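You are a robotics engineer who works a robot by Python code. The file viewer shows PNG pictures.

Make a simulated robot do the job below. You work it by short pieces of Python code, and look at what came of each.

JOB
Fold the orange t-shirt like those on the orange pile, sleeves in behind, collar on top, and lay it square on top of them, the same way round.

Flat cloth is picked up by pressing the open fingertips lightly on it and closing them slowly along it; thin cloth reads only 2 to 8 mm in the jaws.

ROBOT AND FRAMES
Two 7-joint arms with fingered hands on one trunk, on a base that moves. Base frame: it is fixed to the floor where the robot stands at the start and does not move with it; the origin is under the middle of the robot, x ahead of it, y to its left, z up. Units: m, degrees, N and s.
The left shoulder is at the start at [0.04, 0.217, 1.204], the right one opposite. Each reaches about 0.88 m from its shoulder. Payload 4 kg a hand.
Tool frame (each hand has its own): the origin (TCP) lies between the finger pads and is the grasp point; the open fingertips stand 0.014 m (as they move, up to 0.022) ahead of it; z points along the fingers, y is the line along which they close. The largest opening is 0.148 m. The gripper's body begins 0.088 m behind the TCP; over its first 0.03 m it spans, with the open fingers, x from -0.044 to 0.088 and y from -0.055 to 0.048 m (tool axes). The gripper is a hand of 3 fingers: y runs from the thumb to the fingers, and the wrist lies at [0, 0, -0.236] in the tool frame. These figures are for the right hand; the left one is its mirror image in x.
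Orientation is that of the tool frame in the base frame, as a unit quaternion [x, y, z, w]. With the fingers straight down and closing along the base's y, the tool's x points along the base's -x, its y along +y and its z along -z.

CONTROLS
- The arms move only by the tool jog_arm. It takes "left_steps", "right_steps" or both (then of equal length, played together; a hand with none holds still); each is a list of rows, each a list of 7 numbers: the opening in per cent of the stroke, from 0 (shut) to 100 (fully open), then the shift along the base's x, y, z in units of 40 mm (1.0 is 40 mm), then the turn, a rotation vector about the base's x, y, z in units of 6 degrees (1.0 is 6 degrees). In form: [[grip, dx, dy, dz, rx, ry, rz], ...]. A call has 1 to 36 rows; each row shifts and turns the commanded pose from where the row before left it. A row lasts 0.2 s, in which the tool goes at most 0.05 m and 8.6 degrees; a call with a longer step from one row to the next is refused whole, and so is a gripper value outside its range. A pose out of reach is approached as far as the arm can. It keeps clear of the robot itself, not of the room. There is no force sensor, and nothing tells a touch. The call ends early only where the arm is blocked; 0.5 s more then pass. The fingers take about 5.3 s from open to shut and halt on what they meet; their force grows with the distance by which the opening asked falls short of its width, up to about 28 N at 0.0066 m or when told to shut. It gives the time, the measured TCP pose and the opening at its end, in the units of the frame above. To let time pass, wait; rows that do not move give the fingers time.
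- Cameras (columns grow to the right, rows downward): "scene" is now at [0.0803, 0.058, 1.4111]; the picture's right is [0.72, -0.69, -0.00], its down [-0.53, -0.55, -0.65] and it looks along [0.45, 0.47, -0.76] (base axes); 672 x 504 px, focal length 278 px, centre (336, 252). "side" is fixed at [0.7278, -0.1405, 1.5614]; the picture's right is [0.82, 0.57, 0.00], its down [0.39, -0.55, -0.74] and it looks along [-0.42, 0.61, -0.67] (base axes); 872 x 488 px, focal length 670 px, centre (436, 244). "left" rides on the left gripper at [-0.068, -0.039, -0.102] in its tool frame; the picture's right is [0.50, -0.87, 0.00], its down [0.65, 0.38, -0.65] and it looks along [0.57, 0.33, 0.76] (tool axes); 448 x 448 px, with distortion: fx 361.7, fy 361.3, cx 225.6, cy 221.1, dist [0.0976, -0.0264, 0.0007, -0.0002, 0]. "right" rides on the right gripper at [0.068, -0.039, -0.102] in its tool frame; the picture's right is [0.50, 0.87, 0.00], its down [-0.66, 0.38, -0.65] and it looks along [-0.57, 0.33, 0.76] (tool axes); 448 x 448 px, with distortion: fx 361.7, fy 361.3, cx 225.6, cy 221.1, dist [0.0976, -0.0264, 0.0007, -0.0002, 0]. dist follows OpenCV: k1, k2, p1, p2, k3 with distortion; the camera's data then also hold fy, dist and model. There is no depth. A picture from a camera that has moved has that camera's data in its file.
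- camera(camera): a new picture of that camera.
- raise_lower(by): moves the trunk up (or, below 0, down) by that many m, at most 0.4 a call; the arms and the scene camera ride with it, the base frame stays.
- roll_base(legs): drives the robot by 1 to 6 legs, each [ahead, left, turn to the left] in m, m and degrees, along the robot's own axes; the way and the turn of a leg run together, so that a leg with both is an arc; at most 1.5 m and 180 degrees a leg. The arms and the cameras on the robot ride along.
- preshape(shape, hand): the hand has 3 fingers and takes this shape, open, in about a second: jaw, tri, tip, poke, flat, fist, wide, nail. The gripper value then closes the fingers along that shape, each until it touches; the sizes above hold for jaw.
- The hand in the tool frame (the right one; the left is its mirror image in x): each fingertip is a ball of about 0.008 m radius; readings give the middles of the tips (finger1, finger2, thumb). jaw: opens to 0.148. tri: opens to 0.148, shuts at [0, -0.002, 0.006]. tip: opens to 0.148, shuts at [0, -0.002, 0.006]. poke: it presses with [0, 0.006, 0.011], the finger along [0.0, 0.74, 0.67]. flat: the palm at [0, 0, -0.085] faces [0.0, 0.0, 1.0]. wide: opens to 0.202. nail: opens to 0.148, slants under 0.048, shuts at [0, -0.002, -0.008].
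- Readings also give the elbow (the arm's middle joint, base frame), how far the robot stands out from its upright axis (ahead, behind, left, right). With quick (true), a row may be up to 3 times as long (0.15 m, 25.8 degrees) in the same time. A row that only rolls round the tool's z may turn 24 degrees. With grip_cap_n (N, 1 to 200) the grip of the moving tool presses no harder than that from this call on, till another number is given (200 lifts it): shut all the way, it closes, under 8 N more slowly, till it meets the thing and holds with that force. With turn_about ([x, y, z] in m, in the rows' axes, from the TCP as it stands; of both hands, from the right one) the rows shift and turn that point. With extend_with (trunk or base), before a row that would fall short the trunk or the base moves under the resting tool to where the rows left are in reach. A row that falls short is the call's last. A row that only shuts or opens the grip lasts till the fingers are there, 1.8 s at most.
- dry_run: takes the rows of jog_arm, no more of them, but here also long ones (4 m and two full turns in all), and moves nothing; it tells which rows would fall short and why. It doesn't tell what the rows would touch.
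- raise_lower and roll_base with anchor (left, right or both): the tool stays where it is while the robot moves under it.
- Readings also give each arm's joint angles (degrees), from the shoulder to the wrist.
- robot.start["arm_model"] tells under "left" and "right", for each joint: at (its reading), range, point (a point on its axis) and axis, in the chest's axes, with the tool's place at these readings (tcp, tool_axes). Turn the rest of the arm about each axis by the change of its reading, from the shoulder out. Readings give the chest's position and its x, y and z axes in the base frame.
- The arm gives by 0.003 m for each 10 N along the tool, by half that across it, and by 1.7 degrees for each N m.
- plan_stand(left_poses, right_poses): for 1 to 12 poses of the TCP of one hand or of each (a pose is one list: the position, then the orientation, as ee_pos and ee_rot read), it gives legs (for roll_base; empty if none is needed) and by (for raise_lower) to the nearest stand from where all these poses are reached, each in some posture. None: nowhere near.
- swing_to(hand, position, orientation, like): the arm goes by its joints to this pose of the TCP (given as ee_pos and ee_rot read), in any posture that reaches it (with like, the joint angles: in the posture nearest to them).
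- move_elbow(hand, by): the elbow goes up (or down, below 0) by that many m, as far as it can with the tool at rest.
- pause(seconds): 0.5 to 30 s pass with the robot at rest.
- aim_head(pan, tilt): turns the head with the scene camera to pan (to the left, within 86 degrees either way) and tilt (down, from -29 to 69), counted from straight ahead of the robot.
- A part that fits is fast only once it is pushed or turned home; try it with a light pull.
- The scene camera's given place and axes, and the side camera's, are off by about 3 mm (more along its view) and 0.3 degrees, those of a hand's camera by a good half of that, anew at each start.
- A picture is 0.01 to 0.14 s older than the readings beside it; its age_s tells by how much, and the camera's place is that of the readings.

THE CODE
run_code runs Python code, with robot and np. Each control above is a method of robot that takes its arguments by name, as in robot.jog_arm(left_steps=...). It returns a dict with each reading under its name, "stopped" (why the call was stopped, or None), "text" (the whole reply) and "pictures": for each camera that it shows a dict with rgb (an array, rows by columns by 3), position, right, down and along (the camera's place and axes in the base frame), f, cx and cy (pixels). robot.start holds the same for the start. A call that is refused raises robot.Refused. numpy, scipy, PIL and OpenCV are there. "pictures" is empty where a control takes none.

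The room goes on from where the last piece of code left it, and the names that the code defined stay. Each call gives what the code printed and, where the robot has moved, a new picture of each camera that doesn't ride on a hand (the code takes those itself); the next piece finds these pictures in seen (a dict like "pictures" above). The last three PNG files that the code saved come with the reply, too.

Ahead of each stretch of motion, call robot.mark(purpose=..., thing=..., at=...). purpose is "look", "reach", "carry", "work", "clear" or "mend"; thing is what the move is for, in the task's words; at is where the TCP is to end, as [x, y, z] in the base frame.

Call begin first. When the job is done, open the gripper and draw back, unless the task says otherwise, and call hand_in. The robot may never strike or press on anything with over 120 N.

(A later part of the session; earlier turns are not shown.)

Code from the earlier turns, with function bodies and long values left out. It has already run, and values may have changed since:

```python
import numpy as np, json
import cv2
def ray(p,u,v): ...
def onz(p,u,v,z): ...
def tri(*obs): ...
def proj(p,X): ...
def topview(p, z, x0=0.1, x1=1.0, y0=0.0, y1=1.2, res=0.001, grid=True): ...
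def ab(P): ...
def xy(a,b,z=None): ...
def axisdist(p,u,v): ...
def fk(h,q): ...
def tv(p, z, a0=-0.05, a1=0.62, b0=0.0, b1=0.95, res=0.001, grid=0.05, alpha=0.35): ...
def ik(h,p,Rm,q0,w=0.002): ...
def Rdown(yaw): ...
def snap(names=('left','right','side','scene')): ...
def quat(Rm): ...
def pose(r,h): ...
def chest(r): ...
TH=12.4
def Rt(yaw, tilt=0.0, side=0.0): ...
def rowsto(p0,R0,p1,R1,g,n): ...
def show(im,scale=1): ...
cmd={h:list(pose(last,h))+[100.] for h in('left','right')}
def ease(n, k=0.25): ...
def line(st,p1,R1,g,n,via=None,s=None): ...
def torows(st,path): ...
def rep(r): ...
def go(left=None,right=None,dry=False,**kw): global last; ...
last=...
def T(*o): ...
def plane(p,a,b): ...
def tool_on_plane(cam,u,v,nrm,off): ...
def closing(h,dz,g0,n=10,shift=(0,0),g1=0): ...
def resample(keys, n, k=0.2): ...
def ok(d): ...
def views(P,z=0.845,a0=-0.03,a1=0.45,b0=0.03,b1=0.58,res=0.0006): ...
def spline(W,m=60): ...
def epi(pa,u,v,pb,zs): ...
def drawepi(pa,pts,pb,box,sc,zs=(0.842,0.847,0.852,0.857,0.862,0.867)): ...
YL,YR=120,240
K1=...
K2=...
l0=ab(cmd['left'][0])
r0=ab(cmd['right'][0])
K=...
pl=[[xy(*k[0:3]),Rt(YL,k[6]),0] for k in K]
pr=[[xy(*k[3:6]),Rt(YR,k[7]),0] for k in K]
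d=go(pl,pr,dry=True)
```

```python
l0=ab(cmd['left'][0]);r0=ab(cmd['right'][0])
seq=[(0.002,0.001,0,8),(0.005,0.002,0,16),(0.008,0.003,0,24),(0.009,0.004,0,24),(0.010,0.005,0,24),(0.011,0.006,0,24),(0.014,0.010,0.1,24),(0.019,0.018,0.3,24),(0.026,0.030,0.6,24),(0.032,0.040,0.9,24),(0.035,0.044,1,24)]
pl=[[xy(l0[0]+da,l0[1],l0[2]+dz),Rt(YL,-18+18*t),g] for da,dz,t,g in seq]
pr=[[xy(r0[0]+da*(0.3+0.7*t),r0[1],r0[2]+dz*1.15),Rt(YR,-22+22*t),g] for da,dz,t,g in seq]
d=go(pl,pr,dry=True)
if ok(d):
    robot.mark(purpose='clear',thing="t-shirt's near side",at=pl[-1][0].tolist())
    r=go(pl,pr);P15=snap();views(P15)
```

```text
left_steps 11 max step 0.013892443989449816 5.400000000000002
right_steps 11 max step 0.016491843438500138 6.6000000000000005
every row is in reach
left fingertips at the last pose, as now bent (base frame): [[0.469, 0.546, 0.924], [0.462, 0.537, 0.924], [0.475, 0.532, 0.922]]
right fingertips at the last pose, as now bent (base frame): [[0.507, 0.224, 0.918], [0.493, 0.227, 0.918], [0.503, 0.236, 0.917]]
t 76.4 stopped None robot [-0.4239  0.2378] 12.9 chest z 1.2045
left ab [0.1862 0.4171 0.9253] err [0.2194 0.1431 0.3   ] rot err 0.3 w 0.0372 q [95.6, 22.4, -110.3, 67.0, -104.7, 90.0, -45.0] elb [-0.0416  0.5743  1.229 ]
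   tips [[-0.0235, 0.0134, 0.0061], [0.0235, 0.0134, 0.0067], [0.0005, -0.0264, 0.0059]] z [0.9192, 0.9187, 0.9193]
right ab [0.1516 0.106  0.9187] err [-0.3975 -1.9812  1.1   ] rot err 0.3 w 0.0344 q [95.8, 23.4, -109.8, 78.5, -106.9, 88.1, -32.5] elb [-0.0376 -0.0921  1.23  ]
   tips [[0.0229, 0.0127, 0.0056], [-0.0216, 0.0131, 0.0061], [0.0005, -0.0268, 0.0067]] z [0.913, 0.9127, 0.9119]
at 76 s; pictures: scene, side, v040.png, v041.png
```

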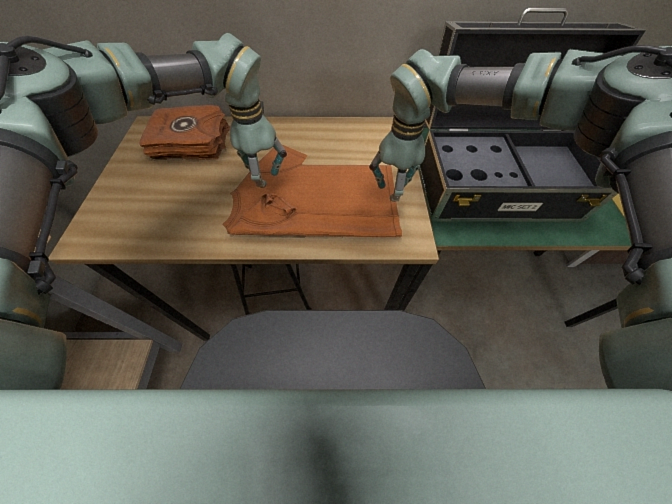

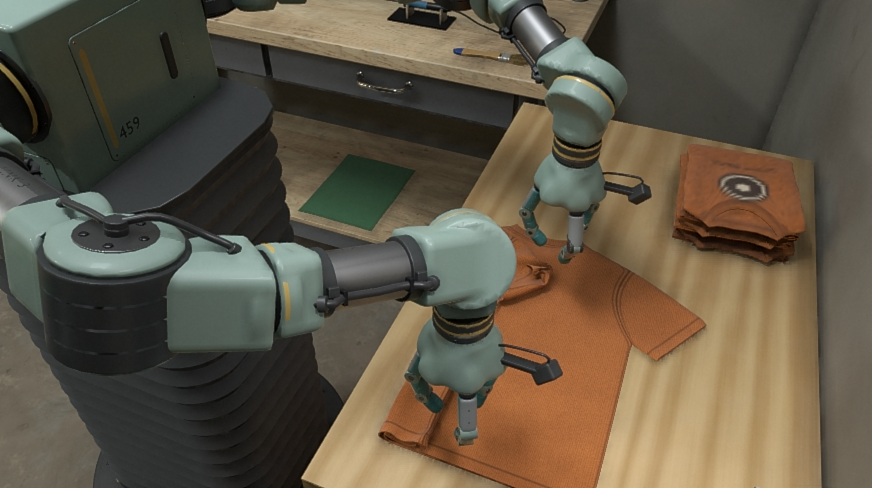

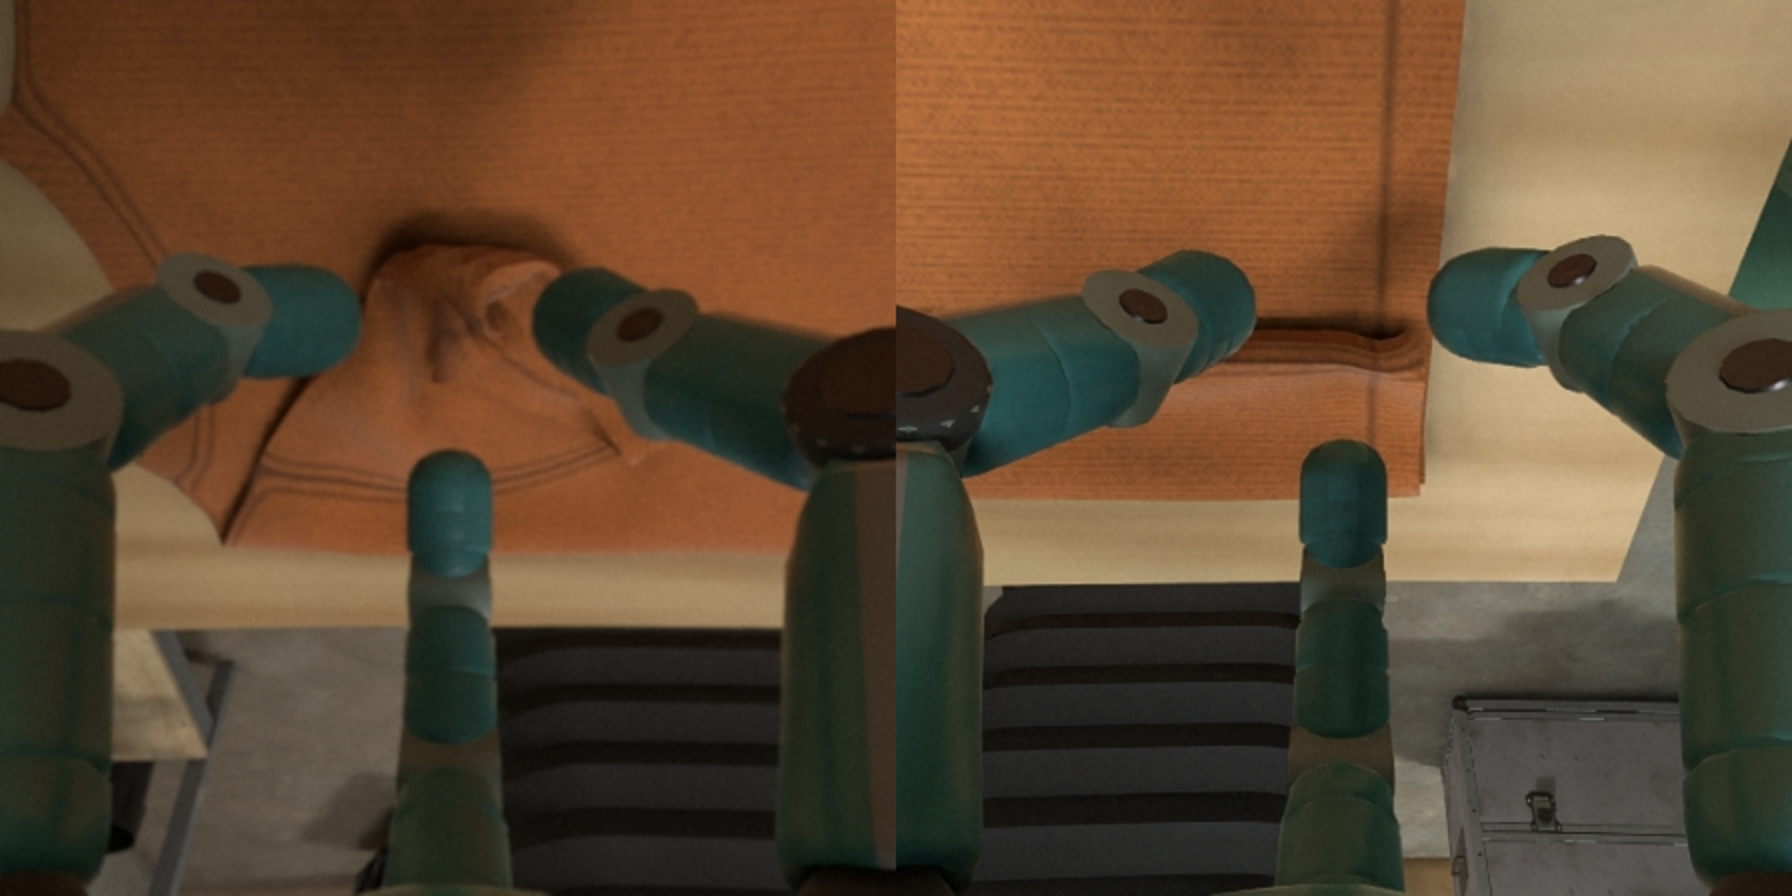

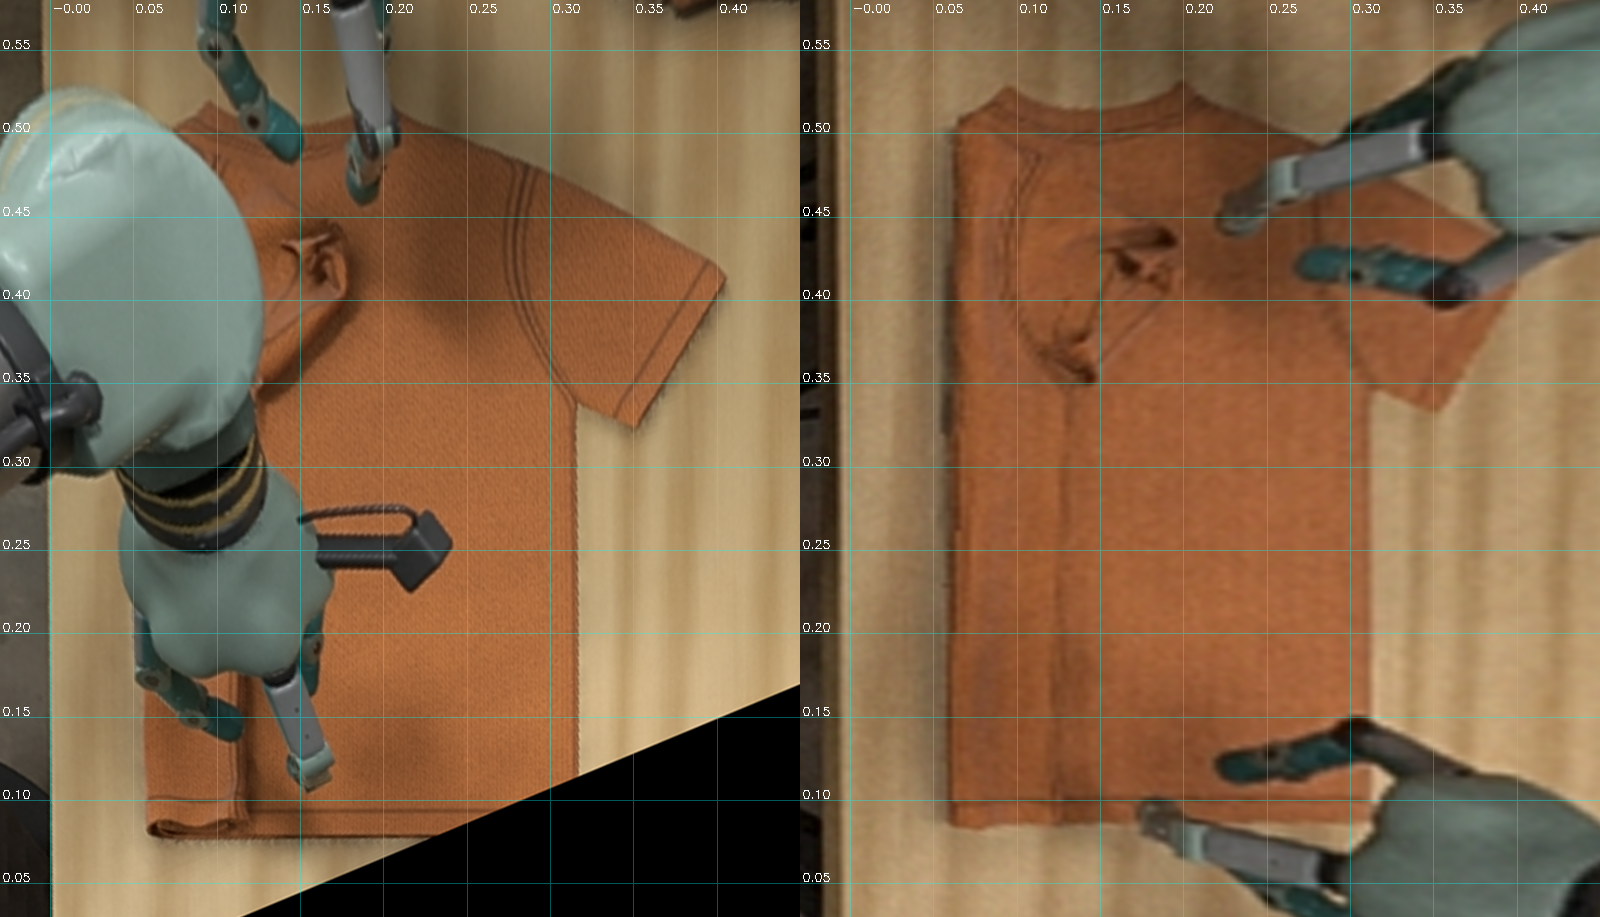

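```python
L15,S15,C15=P15['left'],P15['side'],P15['scene']
show(np.hstack([cv2.resize(L15['rgb'][90:290,110:340],None,fx=4,fy=4,interpolation=cv2.INTER_CUBIC),cv2.resize(S15['rgb'][240:320,490:580],None,fx=10,fy=10,interpolation=cv2.INTER_CUBIC)]))
show(np.hstack([tv(L15,0.852,0.04,0.24,0.30,0.52,res=0.00025,grid=0.02),tv(C15,0.852,0.04,0.24,0.30,0.52,res=0.00025,grid=0.02)]))
```

```text
at 76 s; pictures: v042.png, v043.png
```

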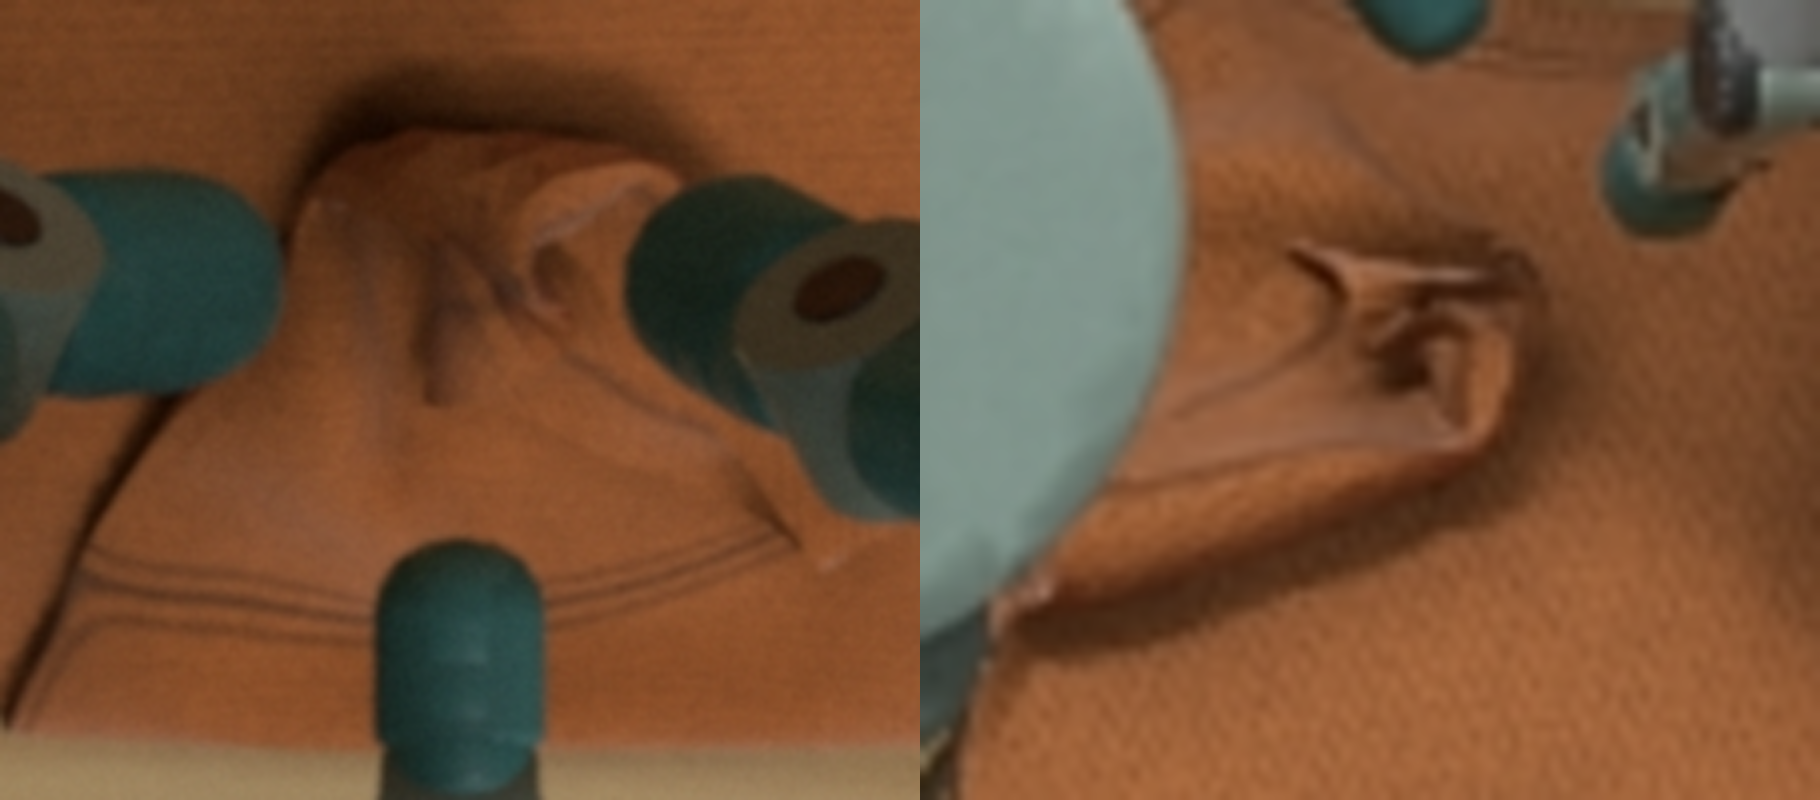

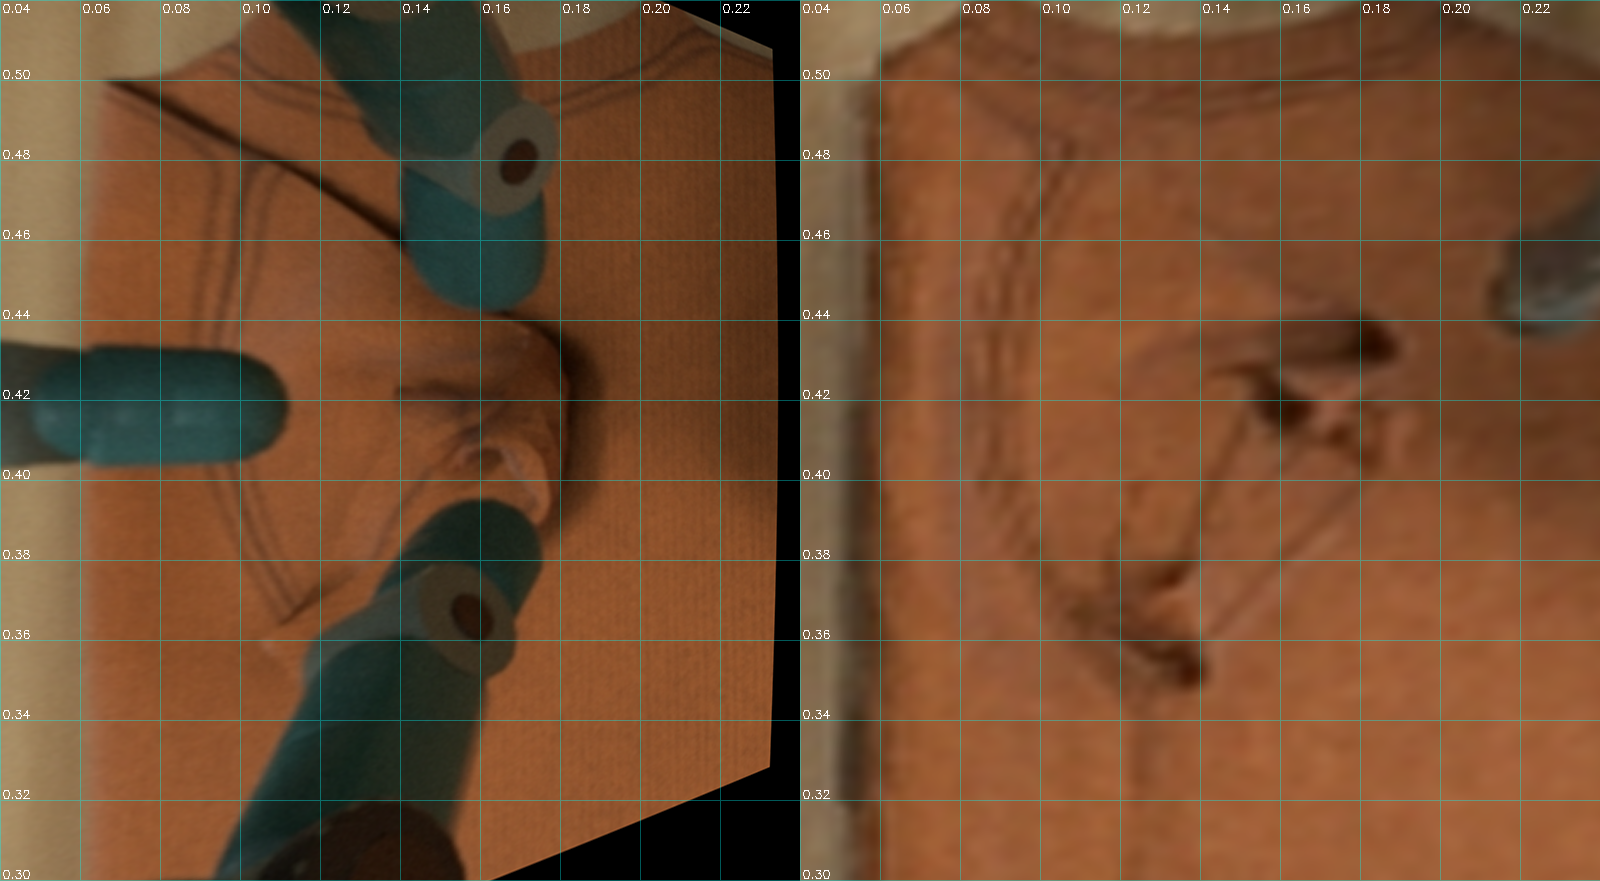

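```python
def pinpose(pin,yaw,g,dh,xs=1):
    r_=g/100*0.148/2+0.008;tl=min(9,np.degrees(np.arctan(dh/(1.5*r_))))
    Rm=Rt(yaw,tl);return [pin-Rm@np.array([xs*0.866*r_,0.5*r_,0.006]),Rm,g]
pin=xy(0.097,0.397,0.8530)
p0=pinpose(pin,108,8,0.008)
pl=line(cmd['left'],p0[0],p0[1],8,9,via=xy(0.112,0.395,0.925))
pl+=[p0]
for g in np.arange(11.5,80,3.5):
    pl.append(pinpose(pin,108,float(g),0.0075 if g<55 else 0.0075-0.003*min(1,(g-55)/15)))
d=go(pl,dry=True)
if ok(d):
    robot.mark(purpose='mend',thing="smooth the t-shirt's near cuff flat",at=pl[-1][0].tolist())
    r=go(pl);P16=snap();views(P16)
```

```text
left_steps 30 max step 0.01677722642139563 2.031792812816571
every row is in reach
left fingertips at the last pose, as now bent (base frame): [[0.465, 0.523, 0.857], [0.425, 0.5, 0.855], [0.465, 0.478, 0.856]]
t 83.6 stopped None robot [-0.4239  0.2378] 12.9 chest z 1.2045
left ab [0.1611 0.3833 0.862 ] err [ 0.1139 -0.0794  0.0749] rot err 0.2 w 0.1164 q [90.0, 22.0, -110.9, 75.6, -110.0, 80.4, -41.9] elb [-0.0401  0.572   1.195 ]
   tips [[-0.0572, 0.0333, 0.0063], [0.0578, 0.0331, 0.0057], [0.0005, -0.0651, 0.006]] z [0.8578, 0.8532, 0.8569]
right ab [0.1508 0.106  0.9195] err [-1.2218 -2.0048  1.9   ] rot err 0.3 w 0.0344 q [95.9, 23.5, -109.8, 78.7, -106.9, 88.2, -32.5] elb [-0.0376 -0.0921  1.231 ]
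   tips [[0.0229, 0.0127, 0.0056], [-0.0216, 0.0131, 0.0061], [0.0005, -0.0268, 0.0067]] z [0.9138, 0.9135, 0.9127]
at 84 s; pictures: scene, side, v044.png, v045.png
```

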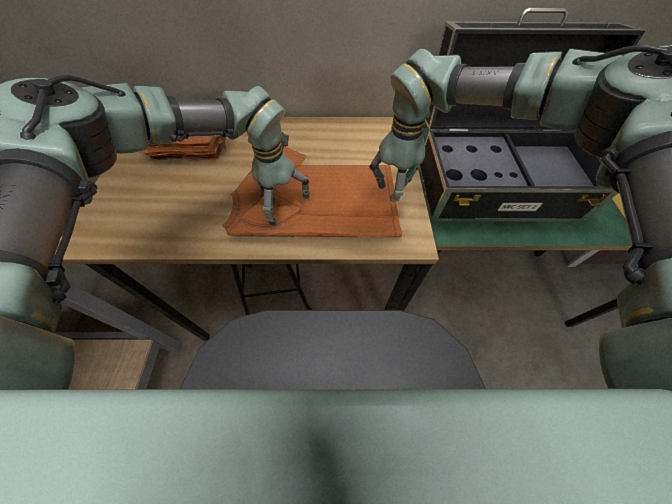

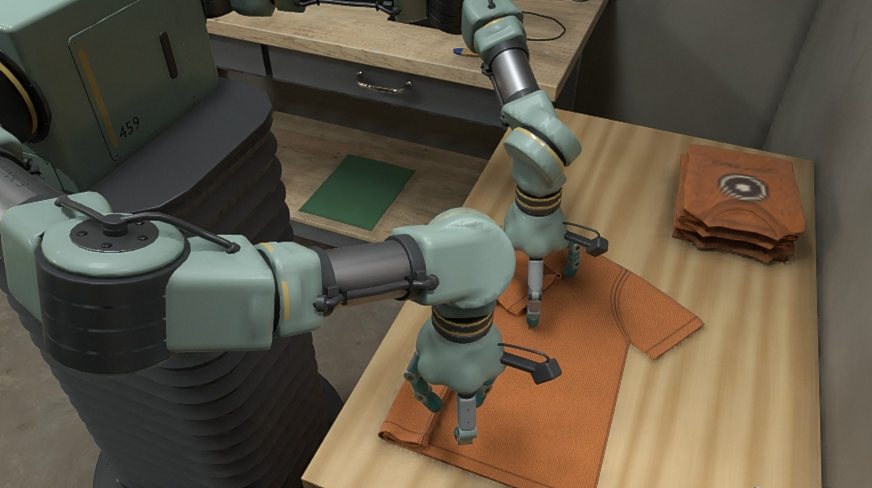

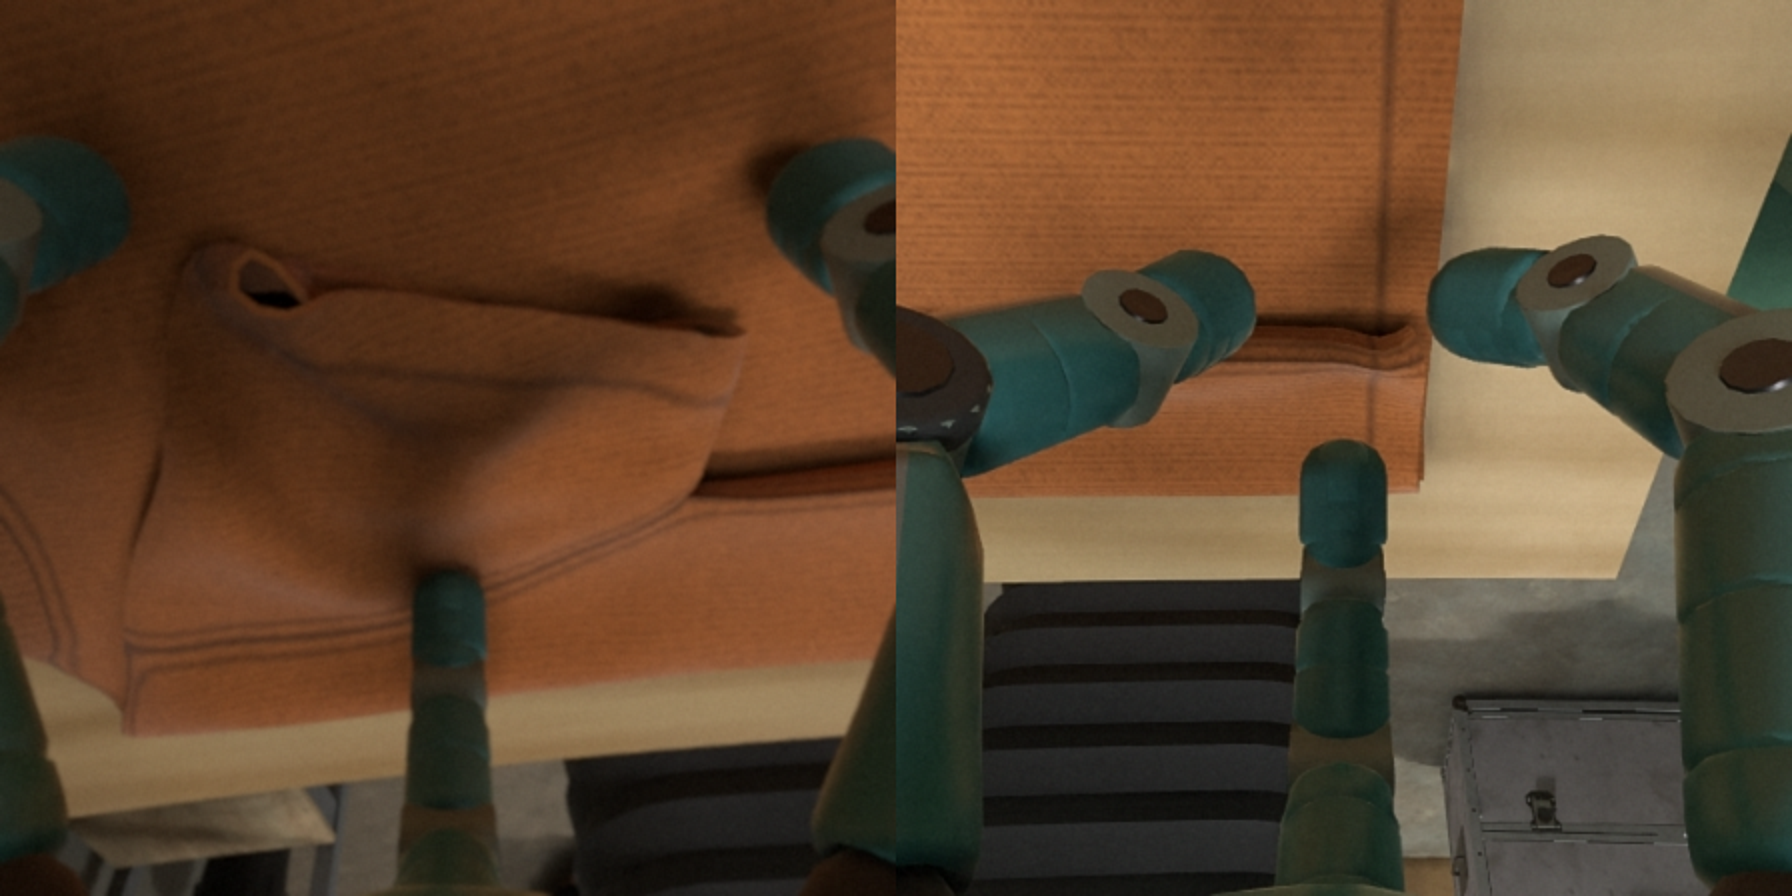

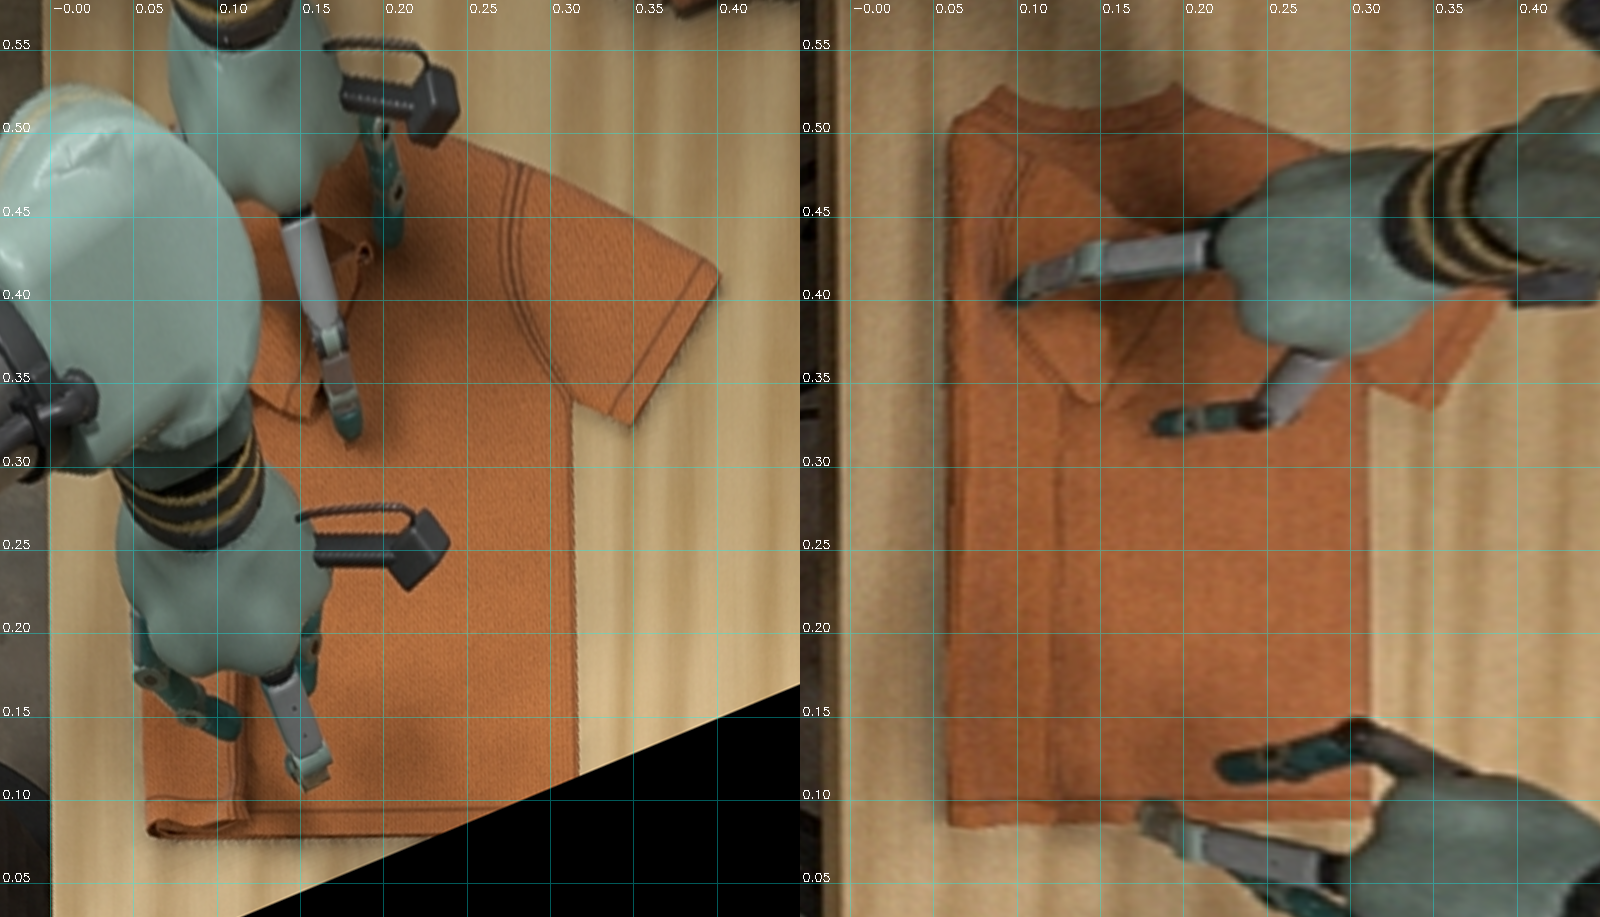

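```python
def sync(r):
    for h in('left','right'):
        p,Rm=pose(r,h);cmd[h][0]=p;cmd[h][1]=Rm
def legto(r,a,b,hd):
    x,y,h0=r['robot x, y, heading'];d=xy(a,b)-np.array([x,y]);dt=hd+TH-h0;an=-np.radians(h0+dt/2)
    k=1 if abs(dt)<1e-3 else np.radians(dt/2)/np.sin(np.radians(dt/2))
    return [float(k*(d[0]*np.cos(an)-d[1]*np.sin(an))),float(k*(d[0]*np.sin(an)+d[1]*np.cos(an))),float(dt)]
robot.mark(purpose='reach',thing="t-shirt's far sleeve and hem corner",at=xy(0.378,0.413,0.855).tolist())
pl=line(cmd['left'],xy(0.185,0.425,0.92),Rt(135),50,7,via=xy(0.161,0.383,0.91))
for i in range(2): pl[i][2]=78
r=go(pl)
leg=legto(last,-0.277,0.275,-6.5);print(leg)
r=robot.roll_base(legs=[leg]);last=r;sync(r);rep(r);print(r['stands out'])
P17=snap();views(P17,z=0.841)
```

```text
t 85.7 stopped None robot [-0.4239  0.2378] 12.9 chest z 1.2045
left ab [0.1858 0.4247 0.9202] err [ 0.8337 -0.2977  0.2   ] rot err 0.1 w 0.074 q [94.7, 23.5, -109.4, 67.4, -105.7, 89.8, -30.1] elb [-0.0433  0.5808  1.224 ]
   tips [[-0.0393, 0.0214, 0.0061], [0.0391, 0.0228, 0.0061], [0.0004, -0.0446, 0.006]] z [0.9141, 0.9141, 0.9142]
right ab [0.1508 0.1061 0.9195] err [-1.2003 -1.9071  1.9   ] rot err 0.3 w 0.0344 q [95.9, 23.5, -109.8, 78.7, -106.9, 88.2, -32.4] elb [-0.0376 -0.0921  1.231 ]
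   tips [[0.0229, 0.0127, 0.0056], [-0.0216, 0.0131, 0.0061], [0.0005, -0.0268, 0.0067]] z [0.9138, 0.9135, 0.9127]
[0.1448703994386044, 0.04488707920951188, -7.0]
t 87.8 stopped None robot [-0.2817  0.2822] 5.6 chest z 1.2045
left ab [0.3532 0.3836 0.9189] err [0. 0. 0.] rot err 0.0 w 0.074 q [94.6, 23.5, -109.5, 67.3, -105.7, 89.8, -30.1] elb [0.1452 0.5671 1.223 ]
   tips [[-0.0393, 0.0214, 0.0061], [0.0391, 0.0228, 0.0061], [0.0004, -0.0446, 0.006]] z [0.9127, 0.9129, 0.9129]
right ab [0.2785 0.0722 0.9181] err [0. 0. 0.] rot err 0.0 w 0.0344 q [95.8, 23.4, -109.8, 78.6, -106.9, 88.2, -32.5] elb [ 0.065  -0.1003  1.23  ]
   tips [[0.0229, 0.0127, 0.0056], [-0.0216, 0.0131, 0.0061], [0.0005, -0.0268, 0.0067]] z [0.9125, 0.9122, 0.9113]
[0.72, 0.28, 0.42, 0.41]
at 88 s; pictures: scene, side, v046.png, v047.png
```

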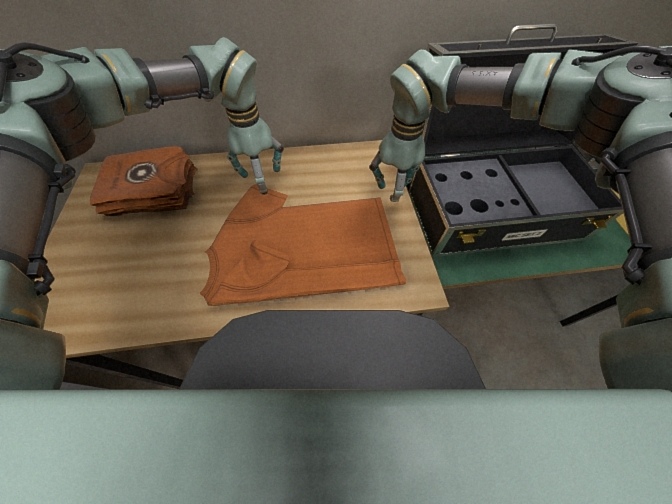

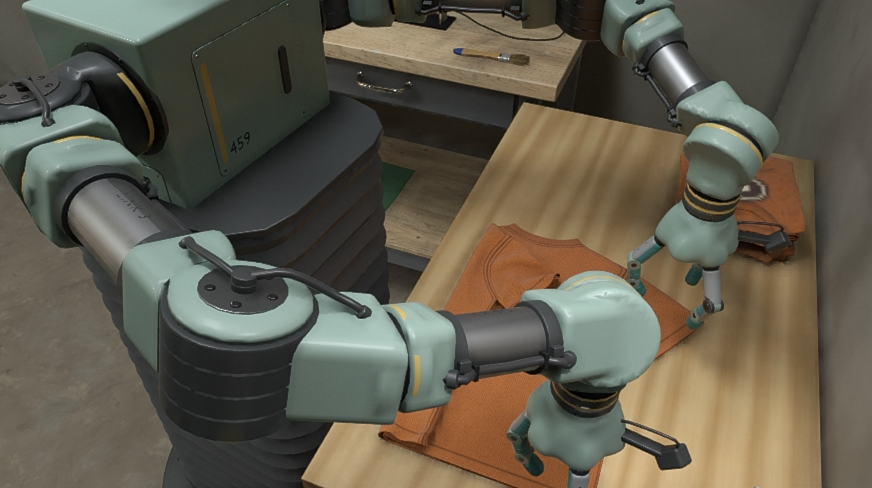

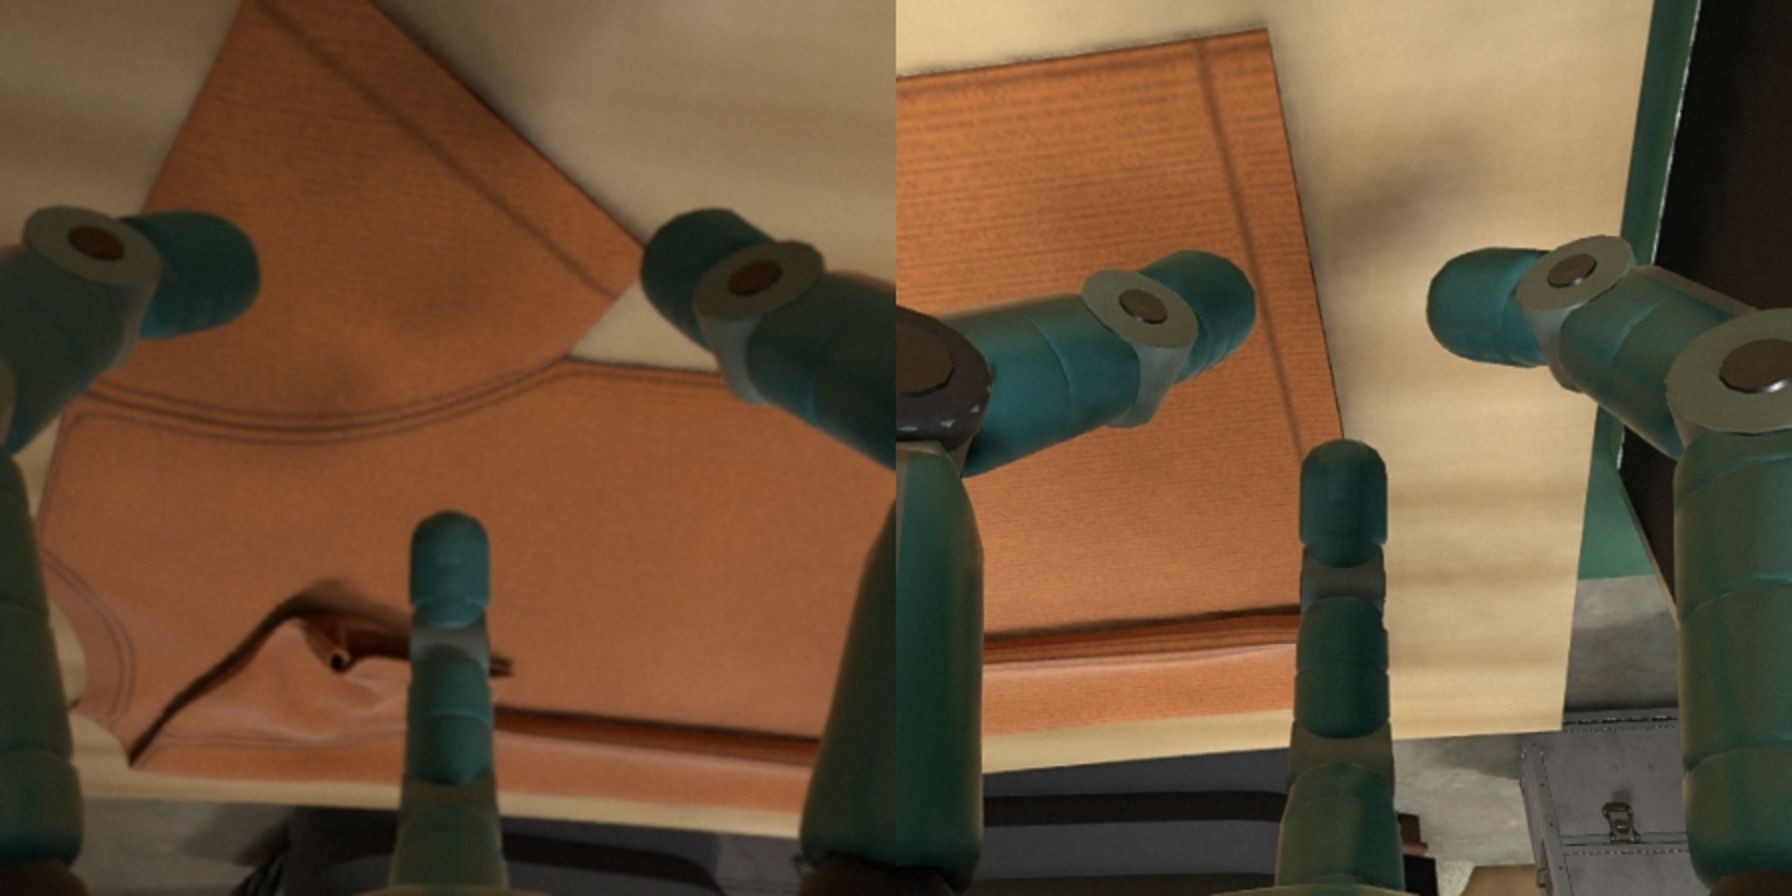

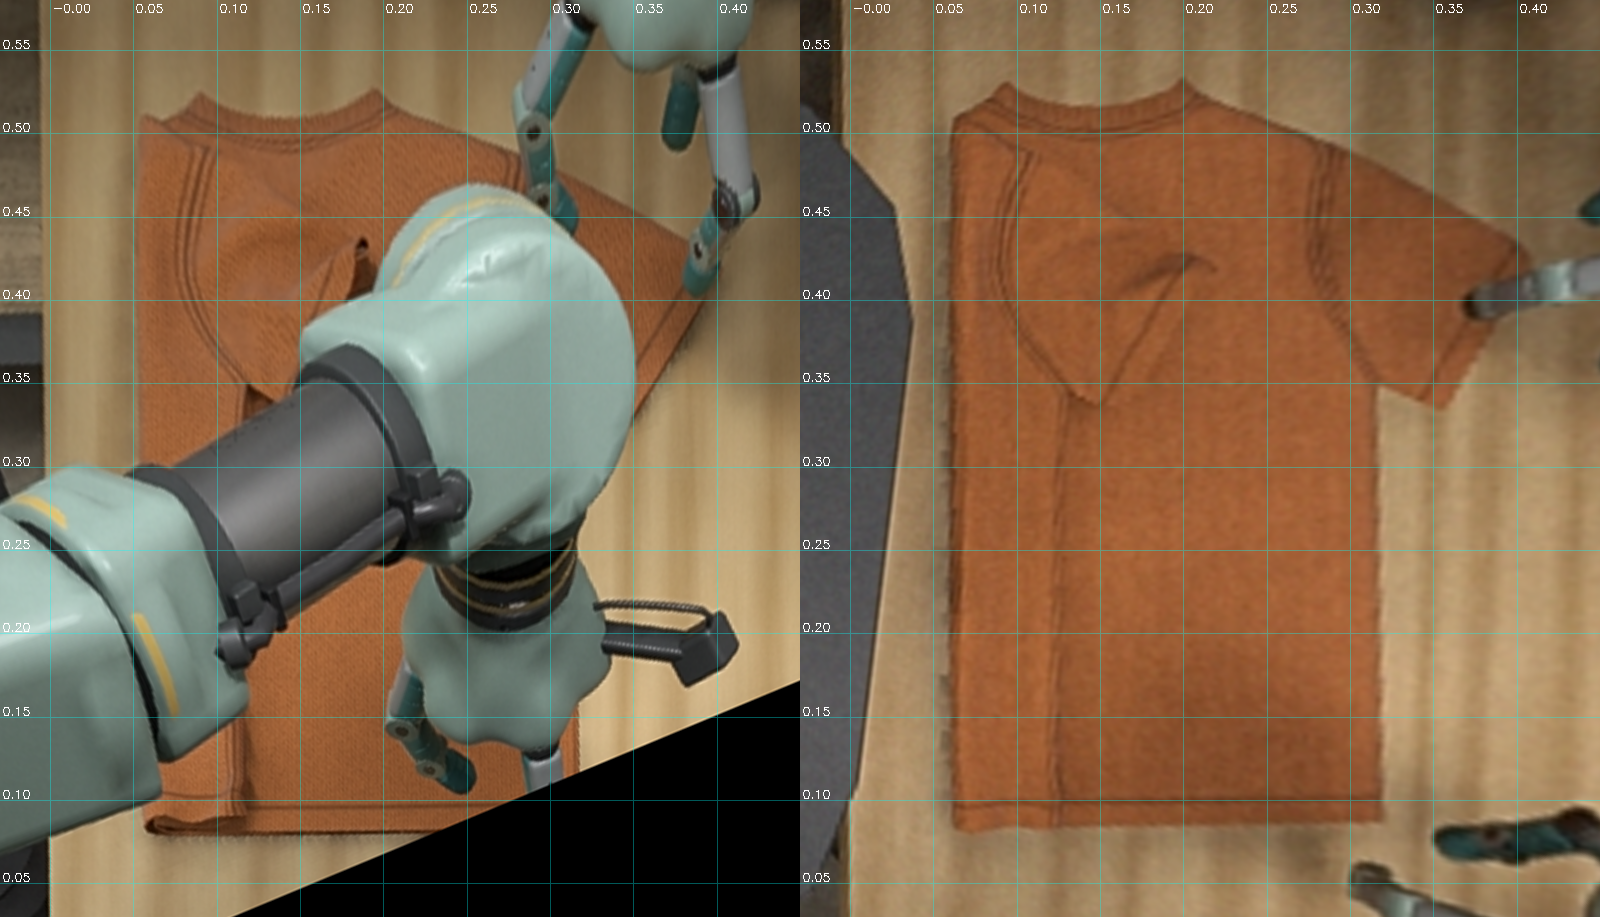

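```python
L17,R17=P17['left'],P17['right']
print('hem corner',ab(onz(R17,(1268-896)/2,30/2,0.841)),'side',ab(onz(R17,2,77/2,0.841)))
for n,u,v in[('top edge',243,2),('top edge',145,205),('cuff',375,2),('cuff',643,243),('pit',567,355),('near fold sh',131,767),('near fold',800,808)]: print(n,ab(onz(L17,u/2,v/2,0.841)))
print('near fold hem',ab(onz(R17,(1290-896)/2,708/2,0.843)),ab(onz(R17,(990-896)/2,737/2,0.843)))
print('near tip',T((L17,338/2,660/2),(P17['side'],556,275)))
gL=(0.377,0.413);gR=(0.304,0.110)
pl=line(cmd['left'],xy(*gL,0.853),Rt(134,-1.5),27,12,via=xy(*gL,0.91));pr=line(cmd['right'],xy(*gR,0.853),Rt(240,-1.5),28,12,via=xy(*gR,0.91))
d=go(pl,pr,dry=True)
cp,cR=chest(last);print(ik('left',cR.T@(pl[-1][0]-cp),cR.T@pl[-1][1],last['left_joint angles']))
```

```text
hem corner [0.32   0.0842 0.841 ] side [0.3195 0.1666 0.841 ]
top edge [0.3934 0.4329 0.841 ]
top edge [0.3461 0.4596 0.841 ]
cuff [0.3975 0.4057 0.841 ]
cuff [0.3537 0.3333 0.841 ]
pit [0.3172 0.3443 0.841 ]
near fold sh [0.0416 0.5043 0.841 ]
near fold [0.0449 0.1507 0.841 ]
near fold hem [0.0409 0.1292 0.843 ] [0.0378 0.2749 0.843 ]
near tip (array([0.1892, 0.4043, 0.8679]), [0.0013, 0.0013])
left_steps 12 max step 0.00997724918420066 0.6308809310082415
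right_steps 12 max step 0.009981928945030298 0.7266690951093098
every row is in reach
left fingertips at the last pose, as now bent (base frame): [[0.657, 0.621, 0.848], [0.614, 0.556, 0.849], [0.691, 0.551, 0.847]]
right fingertips at the last pose, as now bent (base frame): [[0.666, 0.245, 0.847], [0.623, 0.259, 0.848], [0.656, 0.289, 0.847]]
(array([  85.9349,   19.8653, -109.1243,   49.6105, -103.7875,   86.8606,
        -36.1616]), np.float64(1.6086442229457987e-07), np.float64(5.382007942810695e-05), array([ 0.3861,  0.3125, -0.0319]))
at 88 s; pictures: scene, side
```

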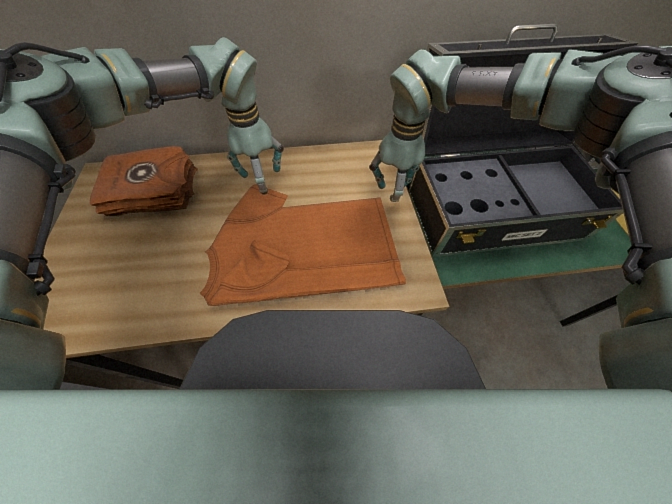

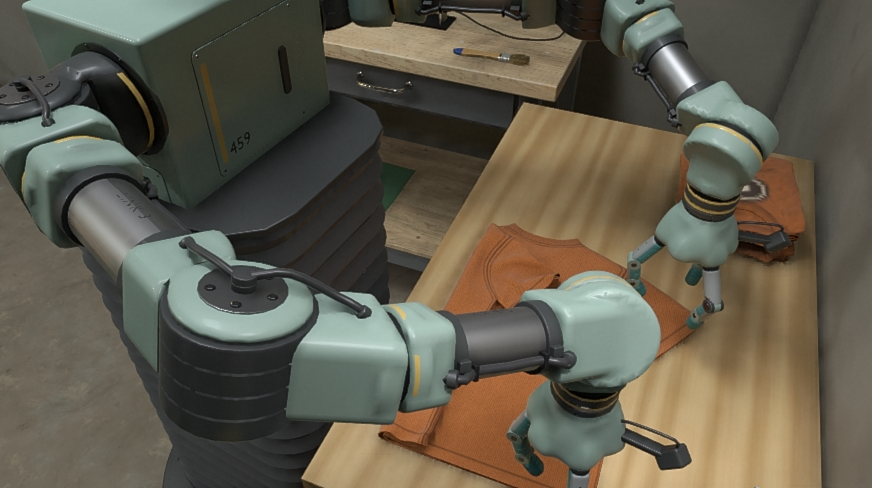

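```python
gL=(0.3818,0.4176);gR=(0.3068,0.111)
pl=line(cmd['left'],xy(*gL,0.8530),Rt(134,-1),22,13,via=xy(*gL,0.915));pr=line(cmd['right'],xy(*gR,0.8530),Rt(240,-1),25,13,via=xy(*gR,0.915))
d=go(pl,pr,dry=True)
if ok(d):
    robot.mark(purpose='reach',thing="t-shirt's far sleeve and hem corner",at=pl[-1][0].tolist())
    r=go(pl,pr);P18=snap(('left','right'));show(np.hstack([P18['left']['rgb'],P18['right']['rgb']]),2)
```

```text
left_steps 13 max step 0.009444913603814007 0.5767899182066475
right_steps 13 max step 0.009435999864773226 0.6687516720184246
every row is in reach
left fingertips at the last pose, as now bent (base frame): [[0.661, 0.626, 0.848], [0.618, 0.561, 0.848], [0.695, 0.557, 0.847]]
right fingertips at the last pose, as now bent (base frame): [[0.668, 0.247, 0.847], [0.625, 0.26, 0.848], [0.658, 0.291, 0.847]]
t 90.9 stopped None robot [-0.2818  0.2822] 5.6 chest z 1.2046
left ab [0.3811 0.4176 0.8557] err [-0.7342  0.0137  2.7   ] rot err 0.2 w 0.0332 q [86.7, 20.8, -109.3, 51.3, -104.1, 86.2, -35.1] elb [0.1466 0.5504 1.175 ]
   tips [[-0.0198, 0.0119, 0.0061], [0.0203, 0.0117, 0.0046], [-0.0002, -0.024, 0.0061]] z [0.8495, 0.8514, 0.8494]
right ab [0.3056 0.1113 0.8561] err [-1.1774  0.2677  3.1   ] rot err 0.2 w 0.0364 q [88.2, 13.4, -110.5, 62.9, -105.9, 84.7, -43.1] elb [ 0.0883 -0.0409  1.183 ]
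   tips [[0.0224, 0.013, 0.0059], [-0.0231, 0.0132, 0.0054], [0.0005, -0.0272, 0.0058]] z [0.85, 0.8512, 0.85]
at 91 s; pictures: scene, side, v048.png
```

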